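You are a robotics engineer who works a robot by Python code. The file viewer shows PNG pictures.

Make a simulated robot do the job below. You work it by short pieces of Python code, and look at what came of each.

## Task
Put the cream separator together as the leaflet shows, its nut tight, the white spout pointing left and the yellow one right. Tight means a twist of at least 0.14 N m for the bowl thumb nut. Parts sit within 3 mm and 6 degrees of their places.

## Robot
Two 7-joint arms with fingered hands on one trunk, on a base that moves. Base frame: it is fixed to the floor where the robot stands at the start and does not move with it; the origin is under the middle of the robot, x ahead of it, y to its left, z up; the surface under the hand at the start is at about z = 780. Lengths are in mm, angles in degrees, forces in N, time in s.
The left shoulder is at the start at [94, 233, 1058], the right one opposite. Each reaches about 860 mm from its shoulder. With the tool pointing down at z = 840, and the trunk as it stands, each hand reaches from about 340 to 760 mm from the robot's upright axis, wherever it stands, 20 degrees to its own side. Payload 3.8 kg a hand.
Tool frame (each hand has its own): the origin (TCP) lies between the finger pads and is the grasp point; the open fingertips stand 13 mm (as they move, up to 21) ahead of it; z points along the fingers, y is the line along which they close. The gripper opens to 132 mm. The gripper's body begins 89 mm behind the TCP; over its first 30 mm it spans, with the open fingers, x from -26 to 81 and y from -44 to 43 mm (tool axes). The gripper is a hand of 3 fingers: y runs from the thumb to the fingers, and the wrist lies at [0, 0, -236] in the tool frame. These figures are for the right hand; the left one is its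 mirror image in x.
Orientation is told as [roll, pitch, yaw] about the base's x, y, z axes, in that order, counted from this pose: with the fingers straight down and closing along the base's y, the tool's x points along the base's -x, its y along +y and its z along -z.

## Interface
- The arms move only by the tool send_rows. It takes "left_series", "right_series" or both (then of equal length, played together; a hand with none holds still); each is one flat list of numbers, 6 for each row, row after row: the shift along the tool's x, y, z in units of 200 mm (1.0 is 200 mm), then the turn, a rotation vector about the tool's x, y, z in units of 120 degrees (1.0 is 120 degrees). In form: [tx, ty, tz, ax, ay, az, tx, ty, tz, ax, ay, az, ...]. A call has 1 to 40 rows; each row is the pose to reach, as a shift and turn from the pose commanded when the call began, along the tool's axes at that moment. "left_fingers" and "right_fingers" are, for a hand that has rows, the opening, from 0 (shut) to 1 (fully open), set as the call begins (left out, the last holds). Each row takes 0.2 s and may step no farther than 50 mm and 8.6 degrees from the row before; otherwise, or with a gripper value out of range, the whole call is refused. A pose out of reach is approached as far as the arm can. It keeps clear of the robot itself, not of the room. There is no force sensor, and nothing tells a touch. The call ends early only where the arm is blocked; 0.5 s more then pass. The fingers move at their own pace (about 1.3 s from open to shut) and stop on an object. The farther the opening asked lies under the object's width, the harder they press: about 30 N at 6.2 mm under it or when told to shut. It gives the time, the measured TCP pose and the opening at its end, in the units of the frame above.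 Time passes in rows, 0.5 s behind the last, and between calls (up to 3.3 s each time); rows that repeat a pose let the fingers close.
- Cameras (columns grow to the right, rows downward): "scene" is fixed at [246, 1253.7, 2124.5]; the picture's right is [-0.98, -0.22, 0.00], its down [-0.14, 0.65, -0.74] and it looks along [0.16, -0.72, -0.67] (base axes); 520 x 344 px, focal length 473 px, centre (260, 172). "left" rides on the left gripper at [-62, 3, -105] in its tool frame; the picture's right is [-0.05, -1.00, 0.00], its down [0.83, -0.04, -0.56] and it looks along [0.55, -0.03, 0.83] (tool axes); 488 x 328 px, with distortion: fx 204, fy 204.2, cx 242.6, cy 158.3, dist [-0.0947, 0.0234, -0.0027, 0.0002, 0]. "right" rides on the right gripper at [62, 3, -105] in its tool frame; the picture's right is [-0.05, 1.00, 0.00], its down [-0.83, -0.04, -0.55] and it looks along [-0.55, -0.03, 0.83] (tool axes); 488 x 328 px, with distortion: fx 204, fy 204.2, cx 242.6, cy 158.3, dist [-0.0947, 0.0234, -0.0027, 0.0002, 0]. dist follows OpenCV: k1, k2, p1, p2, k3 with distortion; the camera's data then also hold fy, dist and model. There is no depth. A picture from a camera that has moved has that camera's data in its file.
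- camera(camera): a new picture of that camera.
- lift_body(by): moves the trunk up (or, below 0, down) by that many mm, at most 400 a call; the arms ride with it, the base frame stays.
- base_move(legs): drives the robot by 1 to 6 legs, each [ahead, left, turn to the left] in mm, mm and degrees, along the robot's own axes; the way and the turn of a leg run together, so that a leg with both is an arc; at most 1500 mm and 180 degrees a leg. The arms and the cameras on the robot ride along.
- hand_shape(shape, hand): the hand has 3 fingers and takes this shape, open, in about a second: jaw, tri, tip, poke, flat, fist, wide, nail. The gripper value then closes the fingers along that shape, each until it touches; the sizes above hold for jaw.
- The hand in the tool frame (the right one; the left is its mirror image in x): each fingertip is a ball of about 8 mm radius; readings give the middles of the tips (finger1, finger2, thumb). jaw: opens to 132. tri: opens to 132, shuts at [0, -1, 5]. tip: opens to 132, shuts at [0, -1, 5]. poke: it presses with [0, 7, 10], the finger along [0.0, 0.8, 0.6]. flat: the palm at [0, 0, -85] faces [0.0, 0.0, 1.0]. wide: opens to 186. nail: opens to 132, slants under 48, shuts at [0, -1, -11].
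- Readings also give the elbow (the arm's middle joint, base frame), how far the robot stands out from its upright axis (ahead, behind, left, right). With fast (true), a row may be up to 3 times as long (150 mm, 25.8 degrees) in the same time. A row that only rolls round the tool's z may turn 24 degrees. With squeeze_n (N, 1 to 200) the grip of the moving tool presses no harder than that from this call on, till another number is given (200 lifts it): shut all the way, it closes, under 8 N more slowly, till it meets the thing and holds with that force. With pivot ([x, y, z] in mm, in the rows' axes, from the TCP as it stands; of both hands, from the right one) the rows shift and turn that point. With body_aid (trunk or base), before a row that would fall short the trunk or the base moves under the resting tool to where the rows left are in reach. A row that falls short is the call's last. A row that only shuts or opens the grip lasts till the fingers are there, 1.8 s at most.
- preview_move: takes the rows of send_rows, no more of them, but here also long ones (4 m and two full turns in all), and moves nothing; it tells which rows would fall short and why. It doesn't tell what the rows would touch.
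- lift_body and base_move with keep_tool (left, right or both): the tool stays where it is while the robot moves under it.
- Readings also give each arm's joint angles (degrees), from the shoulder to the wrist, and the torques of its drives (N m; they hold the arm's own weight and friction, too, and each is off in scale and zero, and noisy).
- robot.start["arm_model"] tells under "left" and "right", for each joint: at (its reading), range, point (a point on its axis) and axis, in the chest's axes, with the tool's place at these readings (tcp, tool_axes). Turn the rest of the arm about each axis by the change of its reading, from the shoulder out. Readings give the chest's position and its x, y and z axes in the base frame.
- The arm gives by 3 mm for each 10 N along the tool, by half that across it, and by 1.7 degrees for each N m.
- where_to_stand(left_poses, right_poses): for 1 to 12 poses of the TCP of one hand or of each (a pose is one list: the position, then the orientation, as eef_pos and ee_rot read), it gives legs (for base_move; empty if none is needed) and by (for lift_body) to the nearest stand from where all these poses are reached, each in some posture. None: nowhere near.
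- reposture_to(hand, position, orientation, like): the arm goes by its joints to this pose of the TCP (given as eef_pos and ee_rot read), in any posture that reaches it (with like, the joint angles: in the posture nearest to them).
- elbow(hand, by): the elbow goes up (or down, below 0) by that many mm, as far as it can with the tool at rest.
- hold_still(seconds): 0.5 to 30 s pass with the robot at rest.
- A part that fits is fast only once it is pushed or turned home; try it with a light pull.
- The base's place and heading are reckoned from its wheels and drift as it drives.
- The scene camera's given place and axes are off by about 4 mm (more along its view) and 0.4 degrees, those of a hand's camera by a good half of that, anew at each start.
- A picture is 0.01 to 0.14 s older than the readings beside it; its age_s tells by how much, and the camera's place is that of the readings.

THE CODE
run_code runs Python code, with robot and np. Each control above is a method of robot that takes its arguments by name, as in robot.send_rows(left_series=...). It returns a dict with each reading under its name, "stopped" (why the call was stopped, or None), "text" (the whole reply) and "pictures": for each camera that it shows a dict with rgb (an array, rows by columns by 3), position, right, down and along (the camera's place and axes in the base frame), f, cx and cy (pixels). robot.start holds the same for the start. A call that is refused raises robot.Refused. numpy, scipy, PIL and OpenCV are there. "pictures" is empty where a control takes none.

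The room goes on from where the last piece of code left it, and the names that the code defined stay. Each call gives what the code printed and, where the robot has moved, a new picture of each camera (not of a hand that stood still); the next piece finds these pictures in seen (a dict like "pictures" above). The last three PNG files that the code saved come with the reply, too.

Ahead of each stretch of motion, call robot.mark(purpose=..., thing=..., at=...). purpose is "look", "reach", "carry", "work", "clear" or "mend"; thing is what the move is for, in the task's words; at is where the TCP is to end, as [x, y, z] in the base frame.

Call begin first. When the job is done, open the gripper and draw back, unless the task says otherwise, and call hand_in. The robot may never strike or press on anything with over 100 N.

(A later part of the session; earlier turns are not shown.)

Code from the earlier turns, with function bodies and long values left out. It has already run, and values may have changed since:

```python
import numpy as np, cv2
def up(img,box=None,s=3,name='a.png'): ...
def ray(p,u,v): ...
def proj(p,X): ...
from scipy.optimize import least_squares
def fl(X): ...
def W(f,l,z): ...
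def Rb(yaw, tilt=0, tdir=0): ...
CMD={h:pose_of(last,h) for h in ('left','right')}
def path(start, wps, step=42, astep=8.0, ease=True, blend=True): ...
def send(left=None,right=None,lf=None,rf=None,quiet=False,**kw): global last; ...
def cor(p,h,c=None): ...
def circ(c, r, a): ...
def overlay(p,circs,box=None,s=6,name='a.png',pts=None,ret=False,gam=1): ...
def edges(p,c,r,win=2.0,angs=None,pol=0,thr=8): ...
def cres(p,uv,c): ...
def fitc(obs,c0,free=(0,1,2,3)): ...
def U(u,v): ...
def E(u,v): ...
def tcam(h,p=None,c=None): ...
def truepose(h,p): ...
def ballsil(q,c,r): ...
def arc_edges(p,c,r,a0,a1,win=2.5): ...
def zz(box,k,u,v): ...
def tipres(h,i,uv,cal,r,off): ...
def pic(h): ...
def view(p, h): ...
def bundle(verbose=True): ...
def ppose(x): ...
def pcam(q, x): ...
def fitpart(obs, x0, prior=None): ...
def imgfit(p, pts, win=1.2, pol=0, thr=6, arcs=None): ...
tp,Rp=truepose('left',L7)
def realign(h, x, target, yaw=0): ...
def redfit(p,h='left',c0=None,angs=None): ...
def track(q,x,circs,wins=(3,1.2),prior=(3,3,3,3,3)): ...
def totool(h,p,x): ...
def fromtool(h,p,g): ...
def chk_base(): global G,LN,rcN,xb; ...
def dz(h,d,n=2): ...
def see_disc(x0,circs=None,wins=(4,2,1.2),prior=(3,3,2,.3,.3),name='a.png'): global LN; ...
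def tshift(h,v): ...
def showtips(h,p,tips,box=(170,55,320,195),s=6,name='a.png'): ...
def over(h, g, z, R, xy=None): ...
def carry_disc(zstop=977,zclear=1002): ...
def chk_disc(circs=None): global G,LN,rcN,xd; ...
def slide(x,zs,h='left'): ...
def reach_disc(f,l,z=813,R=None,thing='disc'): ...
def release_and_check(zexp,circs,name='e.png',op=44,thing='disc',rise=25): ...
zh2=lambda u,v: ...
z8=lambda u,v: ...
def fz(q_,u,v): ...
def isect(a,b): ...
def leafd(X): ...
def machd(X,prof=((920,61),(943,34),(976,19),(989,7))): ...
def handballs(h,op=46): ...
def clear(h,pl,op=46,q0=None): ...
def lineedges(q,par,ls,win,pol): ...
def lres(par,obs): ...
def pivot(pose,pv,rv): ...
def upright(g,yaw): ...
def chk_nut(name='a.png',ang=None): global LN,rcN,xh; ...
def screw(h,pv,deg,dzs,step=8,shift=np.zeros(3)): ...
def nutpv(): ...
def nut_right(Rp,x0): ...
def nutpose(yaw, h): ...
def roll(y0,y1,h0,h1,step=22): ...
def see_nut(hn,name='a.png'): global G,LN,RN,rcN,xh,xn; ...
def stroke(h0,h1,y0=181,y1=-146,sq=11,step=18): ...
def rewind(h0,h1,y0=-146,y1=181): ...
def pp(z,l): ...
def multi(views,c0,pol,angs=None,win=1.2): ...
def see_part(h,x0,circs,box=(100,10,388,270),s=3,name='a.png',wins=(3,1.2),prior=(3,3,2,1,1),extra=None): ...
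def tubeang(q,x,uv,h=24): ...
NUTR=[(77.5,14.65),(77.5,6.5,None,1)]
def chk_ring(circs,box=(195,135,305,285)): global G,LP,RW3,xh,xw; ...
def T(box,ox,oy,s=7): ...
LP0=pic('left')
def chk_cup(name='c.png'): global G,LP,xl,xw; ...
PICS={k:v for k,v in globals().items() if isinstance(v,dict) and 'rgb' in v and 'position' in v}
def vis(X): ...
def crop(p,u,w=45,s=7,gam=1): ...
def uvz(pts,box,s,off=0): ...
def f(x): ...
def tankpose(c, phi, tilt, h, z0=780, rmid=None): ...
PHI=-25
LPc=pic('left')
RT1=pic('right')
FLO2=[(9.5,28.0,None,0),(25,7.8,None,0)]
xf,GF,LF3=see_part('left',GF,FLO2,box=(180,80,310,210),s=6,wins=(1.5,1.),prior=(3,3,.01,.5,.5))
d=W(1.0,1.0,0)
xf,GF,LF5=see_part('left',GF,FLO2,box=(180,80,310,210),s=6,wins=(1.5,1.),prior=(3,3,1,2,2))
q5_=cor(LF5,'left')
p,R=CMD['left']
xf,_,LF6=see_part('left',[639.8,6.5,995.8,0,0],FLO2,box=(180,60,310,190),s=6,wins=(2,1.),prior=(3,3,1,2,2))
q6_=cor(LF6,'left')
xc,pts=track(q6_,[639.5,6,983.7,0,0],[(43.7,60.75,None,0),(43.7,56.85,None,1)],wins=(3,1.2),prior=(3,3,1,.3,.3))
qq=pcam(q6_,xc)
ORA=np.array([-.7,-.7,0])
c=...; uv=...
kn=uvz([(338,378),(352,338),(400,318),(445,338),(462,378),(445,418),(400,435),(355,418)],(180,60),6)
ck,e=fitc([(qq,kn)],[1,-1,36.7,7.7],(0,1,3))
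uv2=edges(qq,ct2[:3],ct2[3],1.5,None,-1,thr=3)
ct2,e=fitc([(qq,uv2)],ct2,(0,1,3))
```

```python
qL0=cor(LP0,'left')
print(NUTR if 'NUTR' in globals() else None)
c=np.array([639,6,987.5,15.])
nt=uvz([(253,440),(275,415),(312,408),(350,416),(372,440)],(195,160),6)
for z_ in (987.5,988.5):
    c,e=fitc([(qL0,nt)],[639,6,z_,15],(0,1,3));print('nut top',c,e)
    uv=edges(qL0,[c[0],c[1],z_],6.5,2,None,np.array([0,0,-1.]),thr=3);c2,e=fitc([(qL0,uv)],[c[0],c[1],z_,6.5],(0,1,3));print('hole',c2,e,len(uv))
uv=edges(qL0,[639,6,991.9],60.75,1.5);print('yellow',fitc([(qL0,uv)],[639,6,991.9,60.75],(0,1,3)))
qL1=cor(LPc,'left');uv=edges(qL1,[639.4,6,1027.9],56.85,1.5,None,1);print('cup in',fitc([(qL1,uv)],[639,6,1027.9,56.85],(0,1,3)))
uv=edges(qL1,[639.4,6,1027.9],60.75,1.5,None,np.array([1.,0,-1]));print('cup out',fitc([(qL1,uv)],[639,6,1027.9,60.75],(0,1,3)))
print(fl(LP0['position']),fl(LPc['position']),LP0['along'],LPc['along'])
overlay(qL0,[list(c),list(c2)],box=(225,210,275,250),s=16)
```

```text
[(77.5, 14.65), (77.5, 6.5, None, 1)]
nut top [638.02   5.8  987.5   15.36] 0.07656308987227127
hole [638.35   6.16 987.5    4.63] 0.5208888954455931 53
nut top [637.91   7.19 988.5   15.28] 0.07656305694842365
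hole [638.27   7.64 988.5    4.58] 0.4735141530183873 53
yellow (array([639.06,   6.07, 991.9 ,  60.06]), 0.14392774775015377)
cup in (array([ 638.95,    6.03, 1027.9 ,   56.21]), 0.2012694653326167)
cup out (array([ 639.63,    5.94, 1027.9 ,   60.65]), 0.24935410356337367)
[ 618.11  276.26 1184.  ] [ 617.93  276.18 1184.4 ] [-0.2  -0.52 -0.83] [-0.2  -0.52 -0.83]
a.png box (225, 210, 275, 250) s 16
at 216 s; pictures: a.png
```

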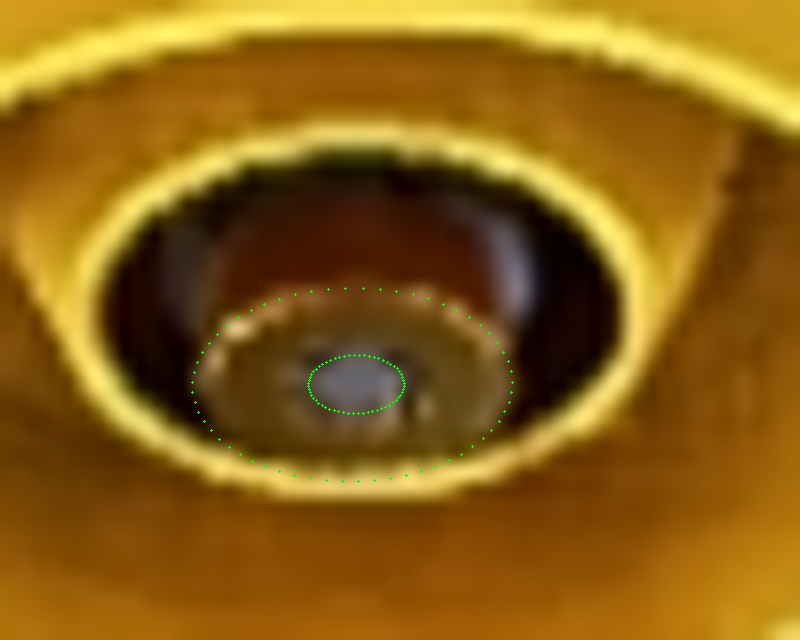

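```python
def float_rel(name='a.png',c0=None):
    global LFx,xc,qx
    LFx=pic('left');qx=cor(LFx,'left')
    xc,pts=track(qx,[639.8,6.3,984.0,0,0],[(43.7,60.75,None,0),(43.7,56.85,None,1)],wins=(3,1.2),prior=(3,3,1,.3,.3))
    qq=pcam(qx,xc);c=np.array([1.,-.6,21.2,28.1] if c0 is None else [*c0,21.2,28.1])
    for w in (3,1.5,1.):
        uv=edges(qq,c[:3],c[3],w,None,ORA);
        s=least_squares(lambda y:cres(qq,uv,[y[0],y[1],21.2,28.1]),c[:2],loss='cauchy',f_scale=.25);c[:2]=s.x
    print('float rel cup',c[:2],len(uv),np.median(abs(s.fun)).round(2))
    gc=totool('left',LFx,xc+[0,0,11.7,0,0]);gf=totool('left',LFx,xc+[c[0],c[1],11.7,0,0]);print('seat in tool',gc[0],'float in tool',gf[0])
    overlay(qq,[list(c),[c[0],c[1],36.7,7.8],[0,0,19.4,34.4]],box=(185,65,305,185),s=7,pts=uv,name=name);return c,gc,gf
gt=totool('left',LF6,xc+[-0.6,0,11.7,0,0]);print(gt)
t=tshift('left',gt[0]-np.array([1.0,1.3,26.0]));p,R=CMD['left'];print(fl(t[0]))
robot.mark(purpose='mend',thing='float',at=[float(v) for v in t[0]])
d=t[0]-p
r=send(left=[(p+d*[.7,.7,.35],R),(p+d*[1,1,.75],R),(t[0],R)],lf=0.24)
cfl,gc,gf=float_rel(c0=(2,-1.3))
```

```text
(array([ 1.1 ,  0.35, 65.61]), array([ 0.01, -0.  , -1.  ]))
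[ 641.31    6.94 1021.39]
left fl [ 640.2     6.63 1023.1 ] rpy [ 0.   0.3 75.5] w 31.0 err(fl) [-1.1  -0.31  1.71] rot [-0.29  0.08  0.2 ]
  q [144.9, 39.7, -84.3, 79.8, -62.1, 94.8, 79.0] tau [14.79, 5.36, 5.76, -2.16, 0.11, -0.04, 0.04]
  tips [[-11.9, 23.3, 4.8], [11.6, 22.9, 4.9], [-0.6, -24.6, 4.0]]
stopped None t 216.8 base [132.9, -51.8, -21.4] chest [178.4, -71.4, 1051.8]
part [640.39   7.9  984.05  -0.05  -0.12] [(52, 0.35), (47, 0.24)]
float rel cup [ 2.37 -1.37] 44 0.24
seat in tool [ 0.77  0.92 26.67] float in tool [ 2.54 -1.17 26.68]
a.png box (185, 65, 305, 185) s 7
at 217 s; pictures: scene, left, a.png
```

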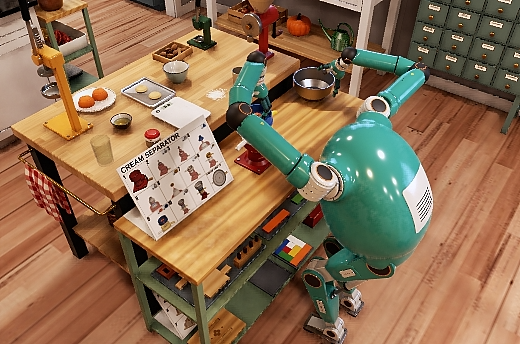

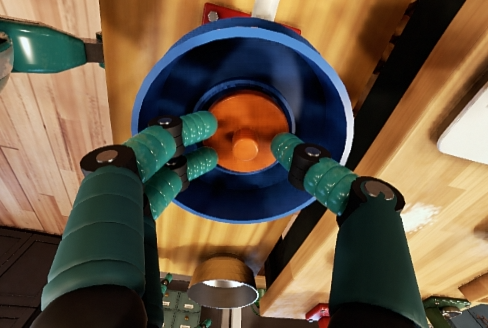

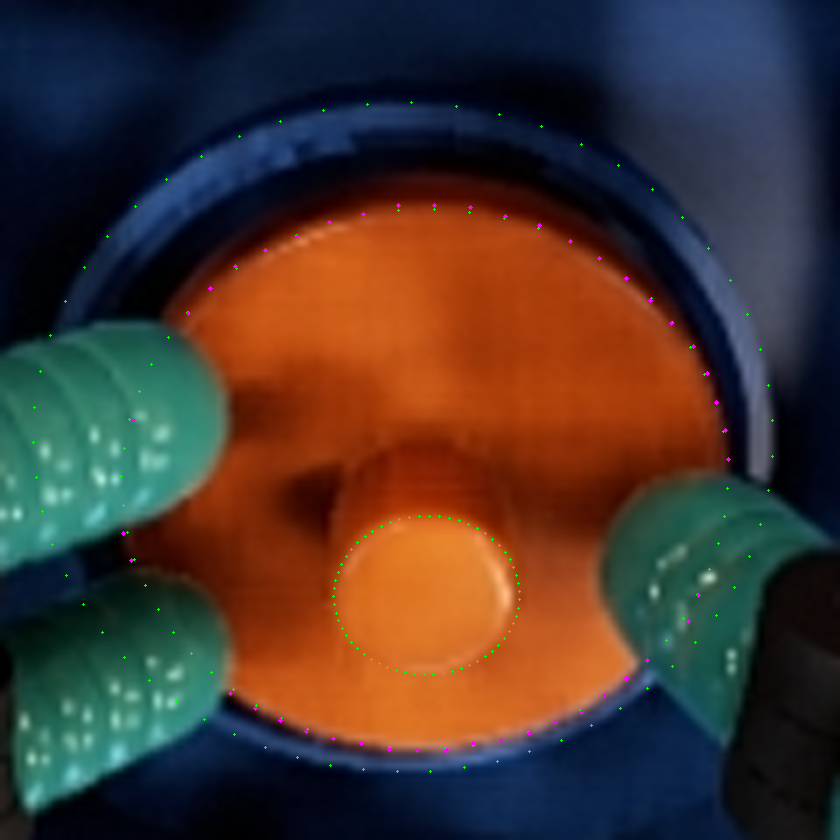

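```python
r=send(left=[CMD['left']]*2,lf=0.079,squeeze_n=8)
cfl,gc,gf=float_rel(c0=(0,0))
```

```text
left fl [ 640.11    6.36 1022.7 ] rpy [ 0.   0.3 75.5] w 12.2 err(fl) [-1.2  -0.58  1.31] rot [-0.29  0.08  0.2 ]
  q [144.9, 39.7, -84.3, 79.8, -62.1, 94.7, 79.0] tau [15.41, 5.97, 5.96, -2.44, 0.11, -0.03, 0.03]
  tips [[-11.9, 12.7, 4.0], [12.2, 11.7, 3.3], [-0.4, -12.5, 3.2]]
stopped None t 218.9 base [132.9, -51.7, -21.4] chest [178.5, -71.4, 1051.8]
part [640.43   7.88 984.06  -0.01  -0.13] [(48, 0.36), (49, 0.21)]
float rel cup [-1.53 -1.25] 35 0.29
seat in tool [ 0.6   0.75 26.26] float in tool [ 1.55  2.48 26.26]
a.png box (185, 65, 305, 185) s 7
at 219 s; pictures: scene, left, a.png
```

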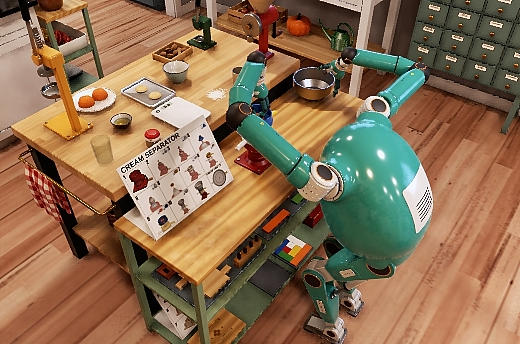

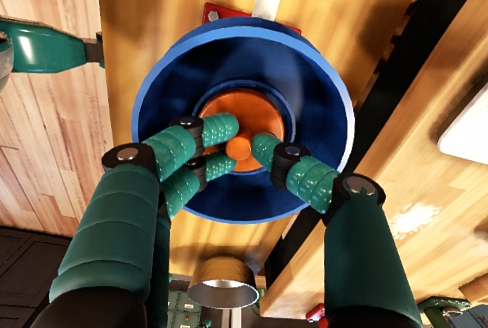

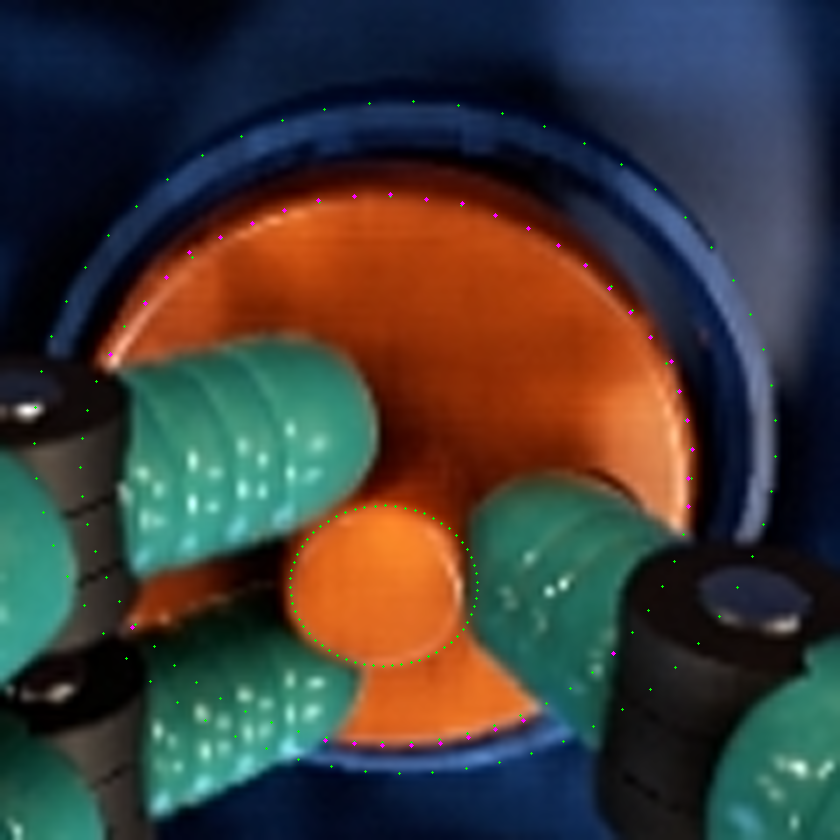

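```python
p,R=CMD['left']
r=send(left=[(p+W(0.9,1.8,0),R)])
cfl,gc,gf=float_rel(c0=(-.7,0))
```

```text
left fl [ 641.77    9.22 1023.3 ] rpy [ 0.   0.3 75.5] w 11.4 err(fl) [-0.44  0.48  1.91] rot [-0.29  0.08  0.2 ]
  q [144.8, 39.8, -84.3, 79.5, -62.2, 94.8, 78.6] tau [15.28, 6.27, 6.01, -2.71, 0.12, 0.07, -0.03]
  tips [[-11.9, 12.7, 4.0], [12.2, 11.7, 3.3], [-0.4, -12.5, 3.2]]
stopped None t 219.5 base [132.9, -51.8, -21.4] chest [178.5, -71.4, 1051.8]
part [640.23   6.35 983.59  -0.13   0.03] [(47, 0.31), (46, 0.23)]
float rel cup [0.45 0.03] 36 0.32
seat in tool [ 1.63  2.9  26.45] float in tool [ 1.68  2.45 26.45]
a.png box (185, 65, 305, 185) s 7
at 220 s; pictures: scene, a.png
```

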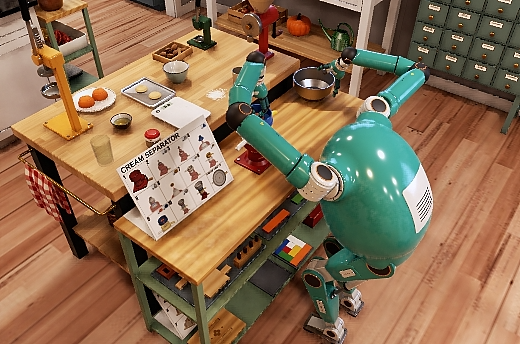

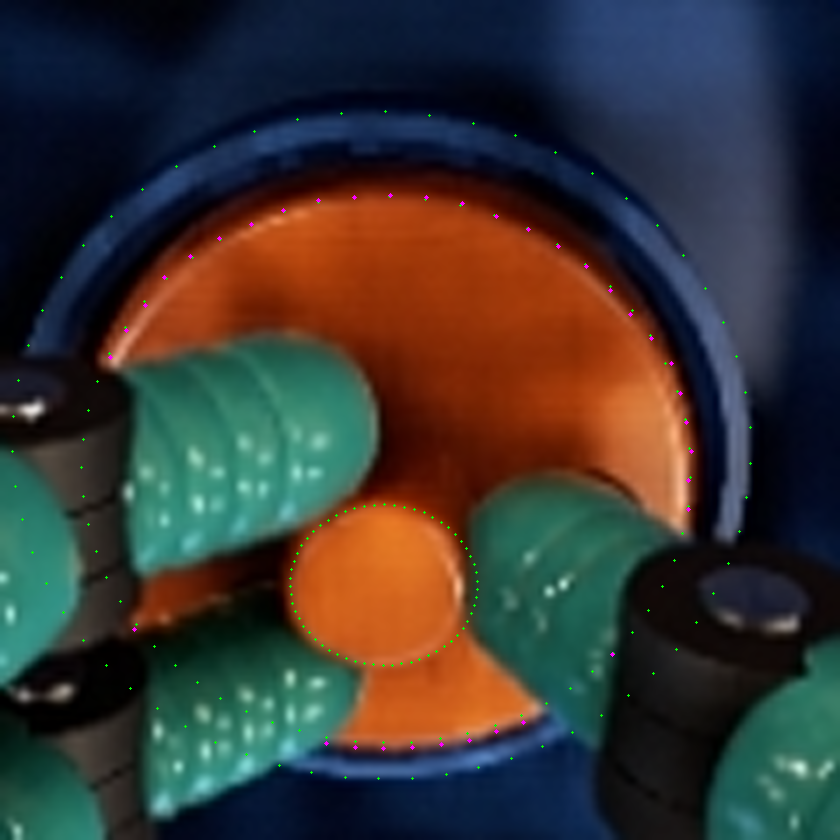

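```python
p,R=CMD['left']
robot.mark(purpose='clear',thing='float',at=[float(v) for v in p+[0,0,40]])
r=send(left=[(p,R)],lf=0.24)
cfl,gc,gf=float_rel(c0=(.4,0))
```

```text
left fl [ 641.72    9.31 1023.4 ] rpy [ 0.   0.3 75.5] w 31.5 err(fl) [-0.48  0.57  2.01] rot [-0.29  0.08  0.2 ]
  q [144.8, 39.8, -84.3, 79.5, -62.2, 94.9, 78.6] tau [15.35, 5.43, 5.88, -2.35, 0.17, 0.02, 0.0]
  tips [[-11.9, 24.6, 5.2], [12.1, 24.2, 4.7], [-0.3, -24.2, 4.1]]
stopped None t 220.9 base [132.9, -51.8, -21.4] chest [178.5, -71.4, 1051.8]
part [640.13   6.37 983.63  -0.08   0.01] [(52, 0.24), (50, 0.29)]
float rel cup [-0.24  0.12] 41 0.29
seat in tool [ 1.71  2.97 26.61] float in tool [ 1.55  3.18 26.61]
a.png box (185, 65, 305, 185) s 7
at 221 s; pictures: scene, left, a.png
```

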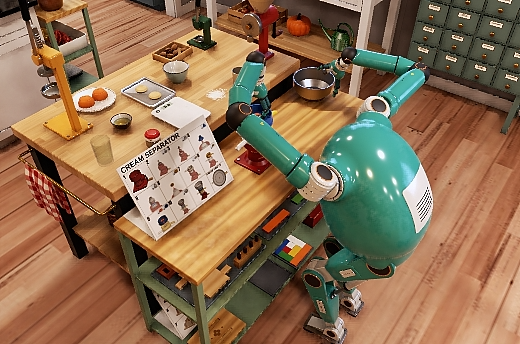

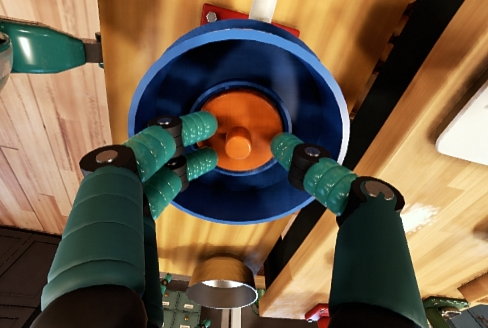

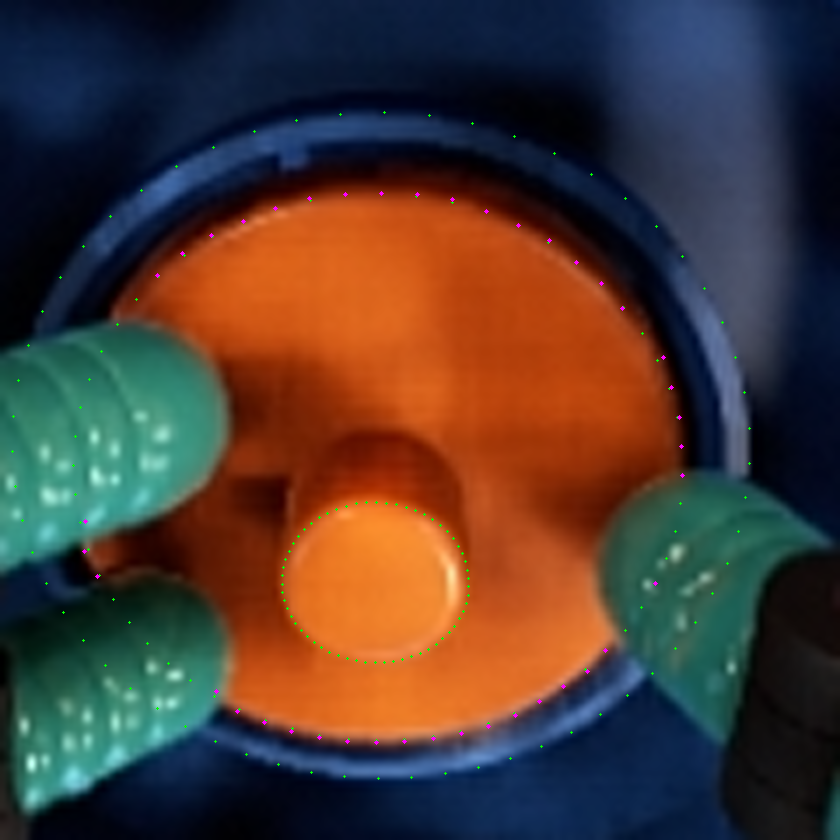

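```python
up(LF3['rgb'],(20,90,470,328),3.5,'a.png')
qT=cor(RT1,'right')
cs_=[[717,-576,879.5,103.5],[717,-576,820,90.5],[717,-576,795,59],[717,-576,795,3]]
overlay(qT,cs_,box=(180,0,400,200),s=5,name='b.png')
```

```text
b.png box (180, 0, 400, 200) s 5
at 221 s; pictures: a.png, b.png
```

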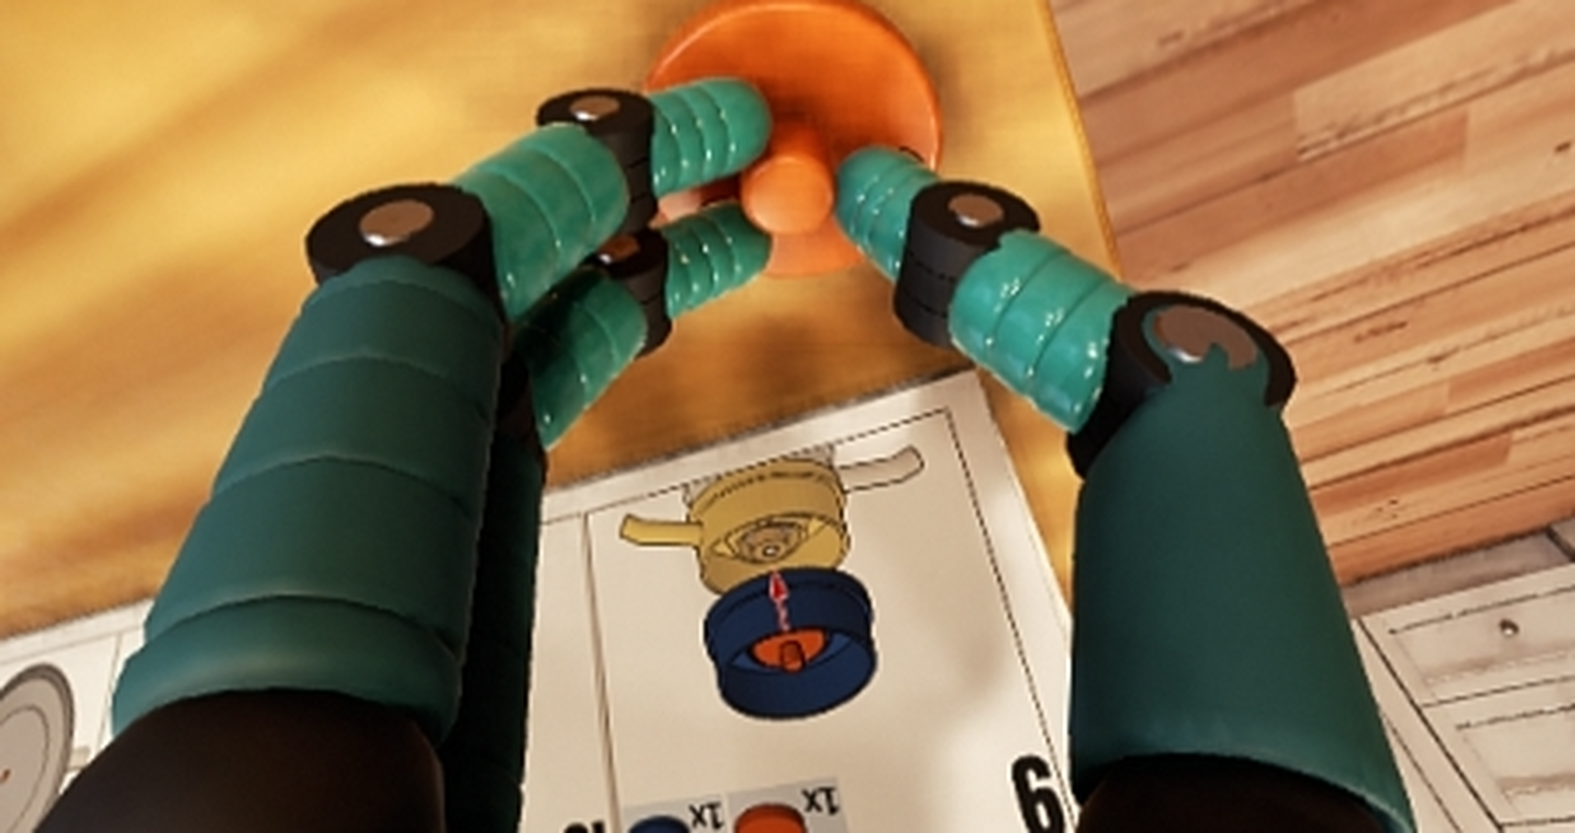

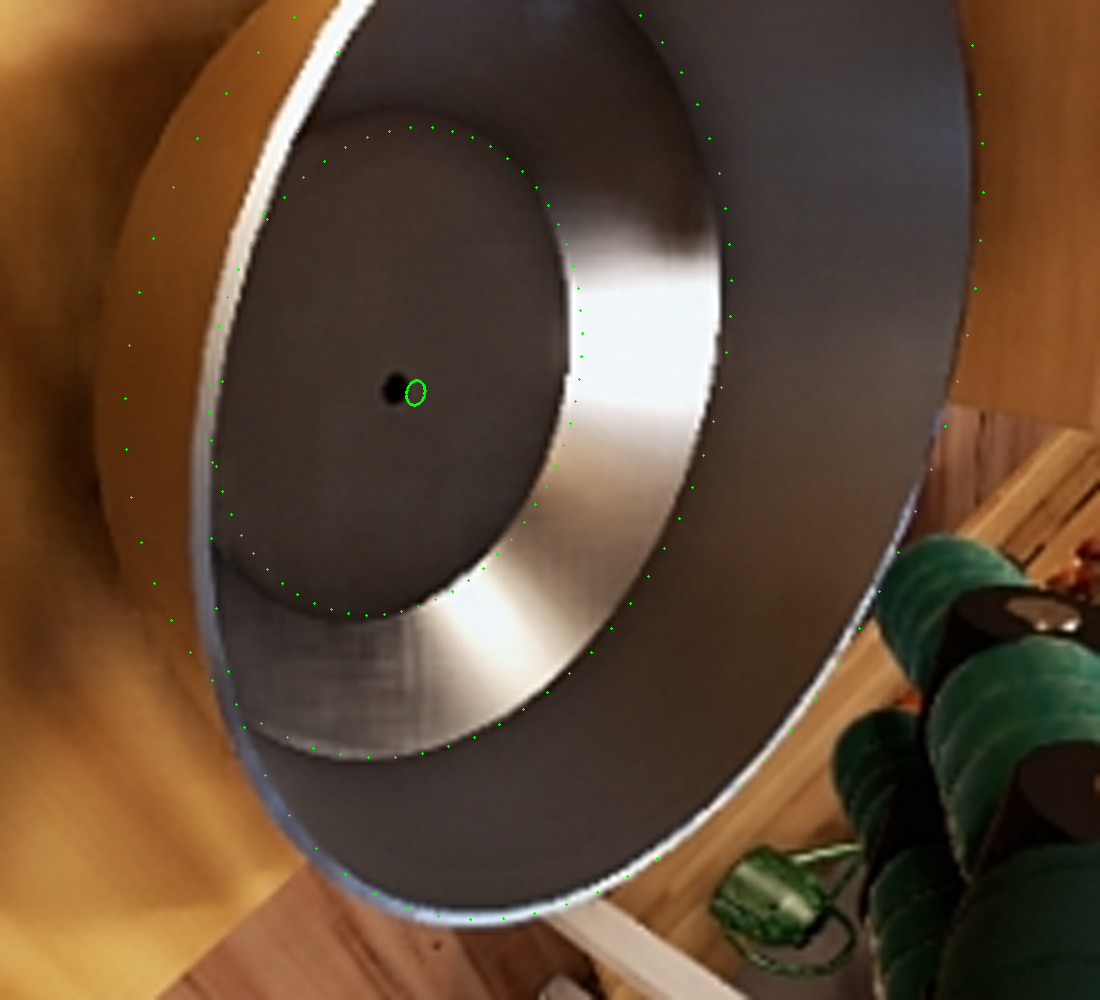

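```python
tc_=tcam('left')
def onx(u,v,x):
    o,d=ray(tc_,u,v);return (o+d*(x-o[0])/d[0]).round(1)
def zz_(x,y): return x/3.5+20-.5,y/3.5+90-.5
for nm,(x,y),xs in [('f dist pin',(595,107),(-20,-22)),('f2 dist pin',(618,248),(2,4)),('f mid pin',(395,221),(-22,-24)),('t dist pin',(976,209),(-9,-11)),('t mid pin',(1205,335),(-11,-13)),
    ('f dist in',(650,110),(-20,)),('f dist out',(538,112),(-20,)),('f mid in',(490,225),(-22,)),('f mid out',(306,245),(-22,)),('f tip',(771,118),(-12,)),('f prox in a',(503,330),(-12,)),('f prox in b',(490,480),(-12,)),('f prox in c',(458,720),(-12,)),
    ('t dist in',(910,205),(-9,)),('t mid in',(1112,320),(-11,)),('t prox in a',(1080,490),(0,)),('t prox in b',(1072,760),(0,)),('t mid link',(952,320),(0,))]:
    print(nm,[onx(*zz_(x,y),x_) for x_ in xs])
bT=(180,0)
TO={'ro':uvz([(320,25),(268,135),(222,260),(197,390),(191,520),(200,640),(235,750),(290,850),(380,912),(480,926),(600,897),(720,820),(830,680),(910,520),(955,350),(972,200),(965,60)],bT,5),
    'ri':uvz([(355,25),(290,150),(245,280),(217,420),(212,550),(222,660),(250,755),(310,848),(400,903),(490,910),(600,880),(715,803),(820,680)],bT,5),
    'ki':uvz([(250,722),(310,753),(380,759),(480,733),(570,668),(650,555),(700,430),(721,300),(712,170),(675,60)],bT,5),
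    'ko':uvz([(255,15),(180,105),(125,220),(98,350),(98,470),(120,590)],bT,5),
    'fl':uvz([(240,572),(300,610),(370,621),(440,595),(510,535),(555,440),(571,330),(558,230),(515,155),(450,115),(390,105),(330,122)],bT,5),
    'ho':uvz([(382,390),(397,372),(408,388),(394,406)],bT,5)}
qR1=cor(PICS['R1'],'right');b1_=(0,88)
T2={'ro':uvz([(10,55),(110,72),(220,113),(330,178),(430,265),(510,362),(565,460),(10,520),(120,590),(240,648),(380,680)],b1_,6),
    'ki':uvz([(100,92),(72,160),(90,260),(160,365),(260,455),(360,510),(470,533)],b1_,6),
    'ko':uvz([(290,38),(400,78),(500,145),(590,245),(640,340)],b1_,6),
    'fl':uvz([(243,185),(255,255),(310,335),(390,395),(470,423)],b1_,6),
    'ho':uvz([(418,274),(432,287)],b1_,6)}
qL0=cor(LP0,'left');b3=(223,257)
T3={'ro':uvz([(790,462),(830,402),(900,370),(1000,350),(1100,347),(1200,358),(1290,390),(1342,440),(1300,500),(1200,543),(1080,559),(950,555),(850,525)],b3,10,720),
    'ko':uvz([(840,250),(920,190),(1000,160),(1080,153),(1160,172),(1250,225)],b3,10,720)}
def TCirc(x): return dict(ro=(x[2],x[3]),ri=(x[2],x[4]),ki=(x[5],x[6]),ko=(x[7],x[8]),fl=(x[9],x[10]),ho=(x[9],x[11]))
def f(x):
    res=[];cc=TCirc(x)
    for q,ob,dd in ((qT,TO,(0,0,0)),(qR1,T2,x[12:15]),(qL0,T3,x[15:18])):
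        for k,uv in ob.items(): res.append(cres(q,uv,[x[0]+dd[0],x[1]+dd[1],780+cc[k][0]+dd[2],cc[k][1]]))
    res.append(x[12:15]*.4);res.append(x[15:18]*.2);return np.concatenate(res)
s=least_squares(f,[716,-575,99,104,101,40,90.5,39,93,13,59,4,0,0,0,0,0,0],loss='soft_l1',f_scale=.4);TX=s.x;print(TX,np.median(abs(s.fun)));print(TCirc(TX))
overlay(qT,[[TX[0],TX[1],780+a,b] for a,b in TCirc(TX).values()],box=(180,0,400,200),s=5,name='b.png')
```

```text
f dist pin [array([-20. ,  27. , -10.6]), array([-22. ,  25.8, -15.2])]
f2 dist pin [array([  2. ,  25.2, -12.3]), array([ 4. , 25.9, -9.4])]
f mid pin [array([-22. ,  39.2, -43.9]), array([-24. ,  37.3, -46.9])]
t dist pin [array([ -9. , -26.6, -14.8]), array([-11. , -25.4, -18.2])]
t mid pin [array([-11. , -45.7, -43.3]), array([-13. , -43.6, -45.6])]
f dist in [array([-20. ,  19.4, -10.9])]
f dist out [array([-20. ,  34.2, -13. ])]
f mid in [array([-22. ,  29.8, -43.8])]
f mid out [array([-22. ,  45.6, -48.5])]
f tip [array([-12. ,   2.9,   6.2])]
f prox in a [array([-12. ,  29.1, -47.5])]
f prox in b [array([-12. ,  24.5, -65.4])]
f prox in c [array([-12. ,  21. , -83.2])]
t dist in [array([ -9. , -17.1, -14.5])]
t mid in [array([-11. , -35.6, -41.1])]
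t prox in a [array([  0. , -30.2, -55.6])]
t prox in b [array([  0. , -21.3, -80.6])]
t mid link [array([  0. , -22. , -28.6])]
[ 713.98 -573.55  100.66  103.88  100.39   40.77   90.19   31.25   89.42
   11.76   62.39    4.05    3.97   -1.75    1.1     1.7     1.3    -1.39] 0.4599556400173107
{'ro': (np.float64(100.65722005313393), np.float64(103.8771676832335)), 'ri': (np.float64(100.65722005313393), np.float64(100.38540361837437)), 'ki': (np.float64(40.76580233011541), np.float64(90.18876844366649)), 'ko': (np.float64(31.251205970627773), np.float64(89.42177308452999)), 'fl': (np.float64(11.757922959289797), np.float64(62.39350225139554)), 'ho': (np.float64(11.757922959289797), np.float64(4.05110479244962))}
b.png box (180, 0, 400, 200) s 5
at 221 s; pictures: b.png
```

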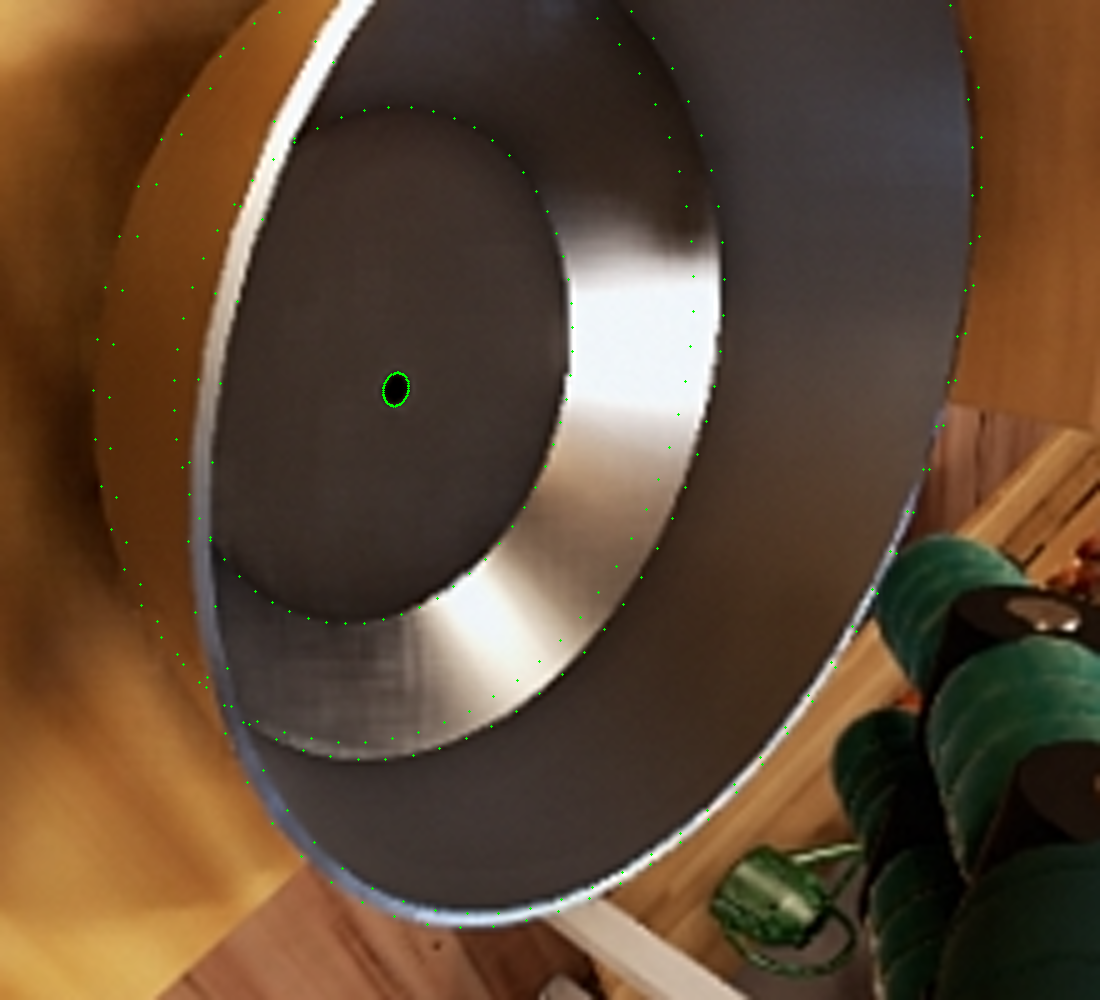

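```python
p,R=CMD['left']
r=send(left=[(p+[0,0,10],R),(p+[0,0,28],R),(p+[0,0,42],R)],quiet=True)
LFx=pic('left');qx=cor(LFx,'left')
xc,pts=track(qx,[639.8,6.3,984.0,0,0],[(43.7,60.75,None,0),(43.7,56.85,None,1)],wins=(3,1.2),prior=(3,3,1,.3,.3))
qq=pcam(qx,xc);c=np.array([0,0,21.2,28.1])
for w in (2.5,1.2):
    uv=edges(qq,c[:3],c[3],w,None,ORA);c,e=fitc([(qq,uv)],c,(0,1,3))
print('float rel cup',c,e)
TC=TX[:2].copy()
def tankpose(c,phi,tilt,h,z0=780):
    rm=91.6+(h-40)*0.17
    R=Rb(phi-90,tilt,phi);u=np.array([np.cos(np.radians(phi)),np.sin(np.radians(phi))])
    return W(*(np.array(c)-rm*u),z0+h)-R@np.array([0,-0.5,4.5]),R
Rpk=Rb(90,12,-90);ppk=W(628,215,1070)
plL=path(CMD['left'],[(W(636,90,1080),Rb(96,4,-90)),(ppk,Rpk)])
clear('left',plL[-2:],op=132)
qv=dict(tcam('left'));qv['position']=ppk+Rpk@qv['position']
for k in ('right','down','along'): qv[k]=Rpk@qv[k]
print(fl(qv['position']))
for z_,r_ in ((1028,61),(1040,65),(1080,93),(1140,104),(1120,104)):
    u=proj(qv,circ([639,6,z_],r_,np.arange(0,360,10.)));print(z_,u.min(0).round(),u.max(0).round())
plR=path(CMD['right'],[(*tankpose(TC,PHI,37,105),20),(*tankpose(TC,PHI,37,49),17)])
print(len(plL),len(plR));clear('right',plR[::2]+plR[-1:],op=40)
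```

```text
part [639.88   6.05 983.39  -0.06  -0.04] [(46, 0.23), (46, 0.22)]
float rel cup [-0.4   0.31 21.2  28.2 ] 0.091355516490506
[ 629.  195. 1072.] leaf hand/arm 75.0 271.0 mach 190.0 353.0 fmax 744.0 q [140.  73. -78.  93. -58.  98.  55.] 0.0
[ 628.  215. 1070.] leaf hand/arm 75.0 270.0 mach 205.0 367.0 fmax 743.0 q [139.  76. -77.  94. -57.  98.  51.] 0.0
[ 624.14  294.26 1156.16]
1028 [202. 212.] [285. 248.]
1040 [198. 219.] [289. 256.]
1080 [171. 243.] [316. 285.]
1140 [148. 315.] [339. 329.]
1120 [153. 286.] [334. 314.]
6 6
[ 617. -529.  908.] leaf hand/arm 610.0 664.0 mach 382.0 441.0 fmax 663.0 q [ 139.  133. -109.  122.   71.  -66.   49.] 0.0
[ 621. -530.  873.] leaf hand/arm 606.0 655.0 mach 376.0 426.0 fmax 666.0 q [ 137.  133. -116.  123.   63.  -58.   54.] 0.0
[ 626. -533.  841.] leaf hand/arm 604.0 650.0 mach 376.0 418.0 fmax 670.0 q [ 136.  131. -122.  122.   58.  -53.   59.] 0.0
[ 627. -533.  833.] leaf hand/arm 604.0 649.0 mach 376.0 416.0 fmax 672.0 q [ 136.  130. -124.  121.   57.  -51.   60.] 0.0
at 222 s; pictures: scene, left
```

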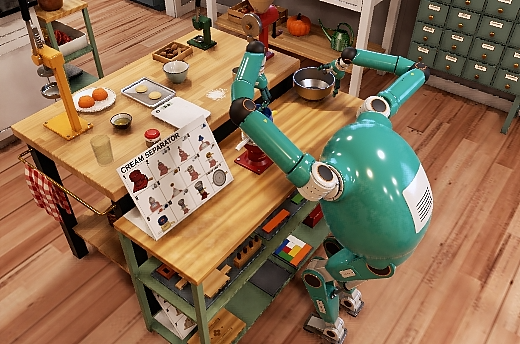

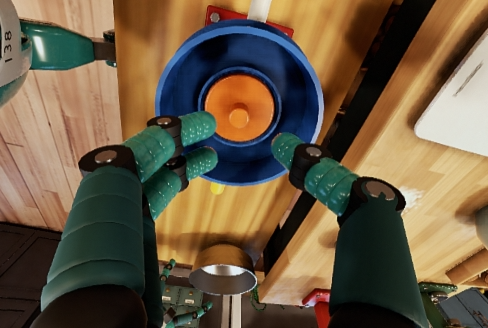

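```python
Rpk=Rb(90,18,-90);ppk=W(628,205,1085)
plL=path(CMD['left'],[(W(636,90,1084),Rb(96,7,-90)),(ppk,Rpk)])
robot.mark(purpose='reach',thing='tank',at=[float(v) for v in plR[-1][0]])
r=send(left=plL,right=plR,lf=1,rf=0.3,squeeze_n=30)
TK=[(100.66,103.88,None,0),(100.66,100.39,None,0),(40.77,90.19,None,0),(11.76,62.39,None,0),(11.76,4.05,None,1)]
RT2=pic('right');LP2=pic('left')
overlay(cor(RT2,'right'),[[*TC,780+a,b] for a,b,_,_ in TK],box=(100,0,488,328),s=3,name='a.png')
```

```text
left fl [ 625.28  206.59 1086.  ] rpy [ 0.  18.3 65.5] w 131.5 err(fl) [-2.72  1.59  1.  ] rot [-0.27  0.12  0.2 ]
  q [137.8, 77.7, -74.3, 92.9, -53.4, 96.7, 51.0] tau [12.29, 1.49, 5.87, -1.93, 0.22, -0.08, 0.05]
  tips [[-11.8, 73.8, 6.0], [11.4, 73.9, 5.0], [-0.4, -74.4, 4.1]]
right fl [ 626.47 -535.95  831.5 ] rpy [  36.9   -0.1 -139.7] w 46.0 err(fl) [-1.01 -2.73 -1.39] rot [ 0.01  0.14 -0.  ]
  q [135.5, 130.5, -123.3, 121.2, 57.4, -51.1, 59.6] tau [3.15, -4.46, 4.36, -0.64, -0.27, 0.49, 0.04]
  tips [[11.9, 28.8, 4.7], [-11.5, 28.3, 4.9], [-0.3, -36.1, 4.5]]
stopped None t 223.6 base [132.9, -51.7, -21.4] chest [178.4, -71.4, 1051.6]
a.png box (100, 0, 488, 328) s 3
at 224 s; pictures: scene, right, left, a.png
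```

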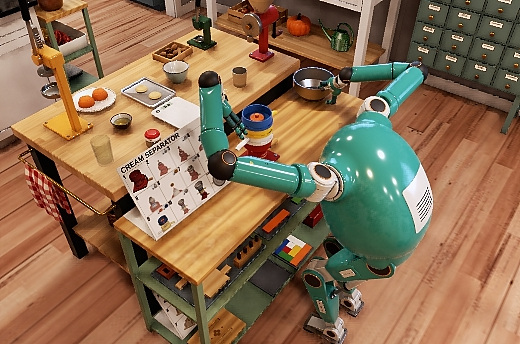

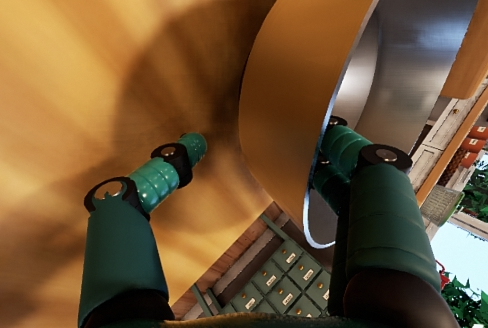

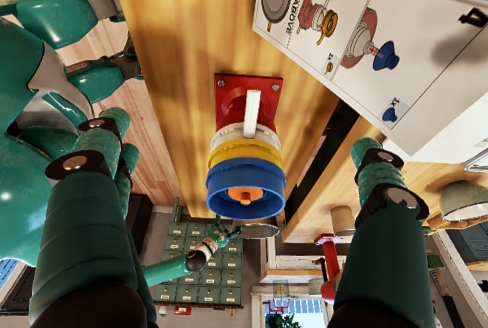

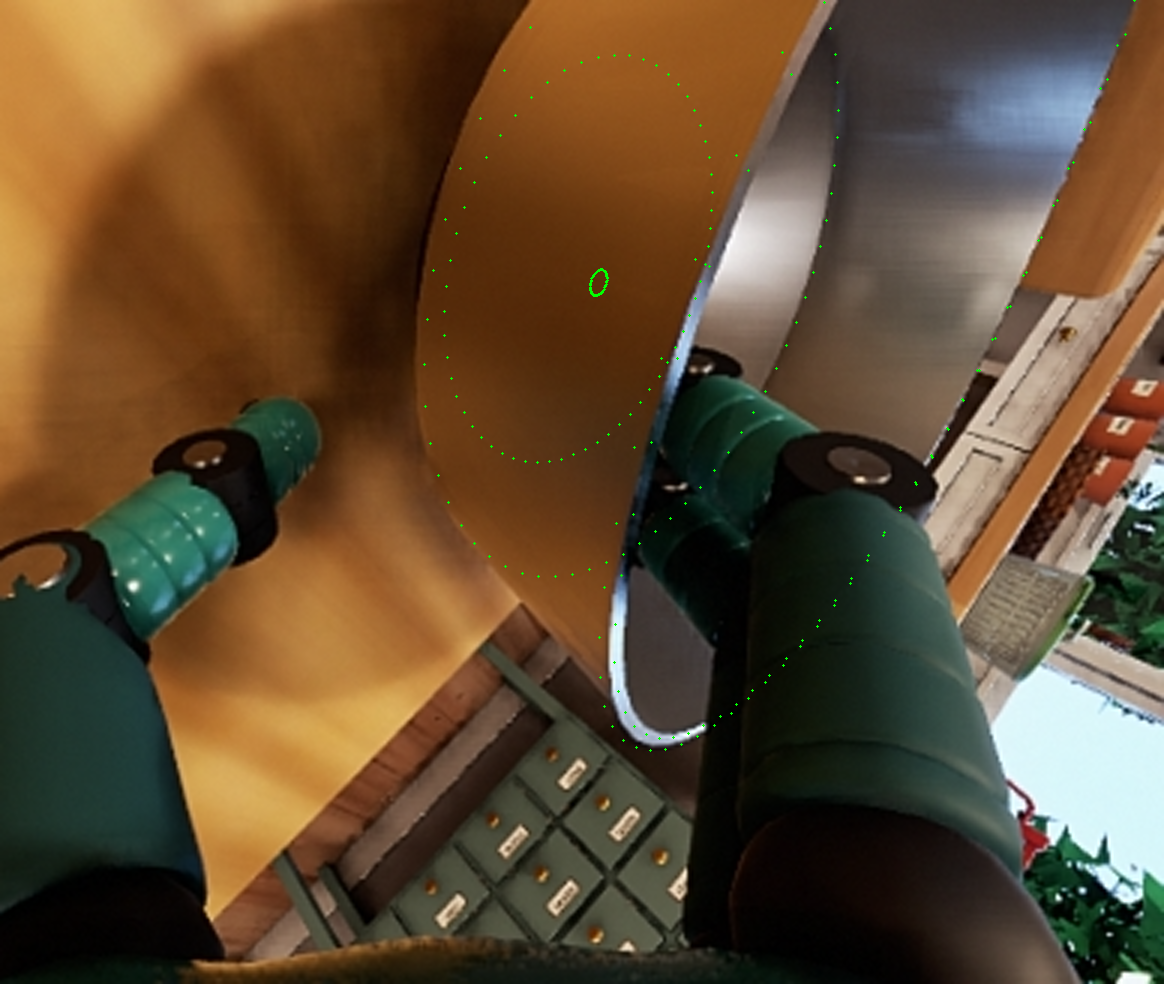

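```python
rr_=robot.camera(camera='right');RT2=rr_['pictures']['right'];print(rr_['right_fingertips'],rr_['right_gripper_width'],fl(rr_['right_eef_pos']))
qT2=cor(RT2,'right');b4=(100,0)
T4={'ro':uvz([(808,15),(770,95),(730,190),(695,285),(662,385),(633,490),(613,590),(609,660),(620,720),(650,746),(695,735),(1125,15),(1090,115),(1055,210),(1020,295),(975,375),(935,455)],b4,3),
    'ri':uvz([(830,15),(790,95),(748,190),(712,285),(677,380),(646,490),(628,590),(625,660),(636,715),(660,734),(690,728)],b4,3),
    'ki':uvz([(830,70),(832,150),(820,235),(797,315),(770,380)],b4,3),
    'ko':uvz([(520,15),(478,90),(445,175),(424,260),(416,350),(423,440),(448,515),(485,570)],b4,3)}
def f(x):
    res=[];cc=TCirc(x)
    for q,ob,dd,wt in ((qT,TO,x[18:21],1),(qR1,T2,x[12:15],1),(qL0,T3,x[15:18],1),(qT2,T4,(0,0,0),1)):
        for k,uv in ob.items(): res.append(cres(q,uv,[x[0]+dd[0],x[1]+dd[1],780+cc[k][0]+dd[2],cc[k][1]]))
    res.append(x[12:15]*.4);res.append(x[15:18]*.2);res.append(x[18:21]*.7);return np.concatenate(res)
s=least_squares(f,np.r_[TX,0,0,0],loss='soft_l1',f_scale=.4);TX2=s.x;print(TX2,np.median(abs(s.fun)));print({k:np.round(v,1) for k,v in TCirc(TX2).items()})
overlay(qT2,[[TX2[0],TX2[1],780+a,b] for a,b in TCirc(TX2).values()],box=(200,0,488,280),s=4,name='a.png')
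tp,Rp=truepose('right',RT2);want=tankpose(TX2[:2],PHI,37,49)[0];print('true',fl(tp),'want',fl(want),'cmd',fl(CMD['right'][0]))
```

```text
Traceback (most recent call last):
  File "code142", line 1, in <module>
    rr_=robot.camera(camera='right');RT2=rr_['pictures']['right'];print(rr_['right_fingertips'],rr_['right_gripper_width'],fl(rr_['right_eef_pos']))
                                                                        ~~~^^^^^^^^^^^^^^^^^^^^
KeyError: 'right_fingertips'
at 224 s; pictures: none, as the robot has not moved
```

```python
print(rr_.keys())
RT2=rr_['pictures']['right']
qT2=cor(RT2,'right');b4=(100,0)
T4={'ro':uvz([(808,15),(770,95),(730,190),(695,285),(662,385),(633,490),(613,590),(609,660),(620,720),(650,746),(695,735),(1125,15),(1090,115),(1055,210),(1020,295),(975,375),(935,455)],b4,3),
    'ri':uvz([(830,15),(790,95),(748,190),(712,285),(677,380),(646,490),(628,590),(625,660),(636,715),(660,734),(690,728)],b4,3),
    'ki':uvz([(830,70),(832,150),(820,235),(797,315),(770,380)],b4,3),
    'ko':uvz([(520,15),(478,90),(445,175),(424,260),(416,350),(423,440),(448,515),(485,570)],b4,3)}
def f(x):
    res=[];cc=TCirc(x)
    for q,ob,dd,wt in ((qT,TO,x[18:21],1),(qR1,T2,x[12:15],1),(qL0,T3,x[15:18],1),(qT2,T4,(0,0,0),1)):
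        for k,uv in ob.items(): res.append(cres(q,uv,[x[0]+dd[0],x[1]+dd[1],780+cc[k][0]+dd[2],cc[k][1]]))
    res.append(x[12:15]*.4);res.append(x[15:18]*.2);res.append(x[18:21]*.7);return np.concatenate(res)
s=least_squares(f,np.r_[TX,0,0,0],loss='soft_l1',f_scale=.4);TX2=s.x;print(TX2,np.median(abs(s.fun)));print({k:np.round(v,1) for k,v in TCirc(TX2).items()})
overlay(qT2,[[TX2[0],TX2[1],780+a,b] for a,b in TCirc(TX2).values()],box=(100,0,488,280),s=4,name='a.png')
tp,Rp=truepose('right',RT2);want=tankpose(TX2[:2],PHI,37,49)[0];print('true',fl(tp),'want',fl(want),'cmd',fl(CMD['right'][0]))
```

```text
dict_keys(['stopped', 'text', 'taken', 'pictures'])
[ 716.2  -574.6   100.61  104.24  100.73   38.82   91.42   36.82   92.22
   11.17   62.63    4.08    1.83   -0.99    1.35   -0.32    1.31   -1.76
   -1.72    0.55   -0.35] 0.46458771646394503
{'ro': array([100.6, 104.2]), 'ri': array([100.6, 100.7]), 'ki': array([38.8, 91.4]), 'ko': array([36.8, 92.2]), 'fl': array([11.2, 62.6]), 'ho': array([11.2,  4.1])}
a.png box (100, 0, 488, 280) s 4
true [ 626.19 -536.53  832.1 ] want [ 629.7  -534.26  832.89] cmd [ 627.48 -533.22  832.89]
at 224 s; pictures: a.png
```

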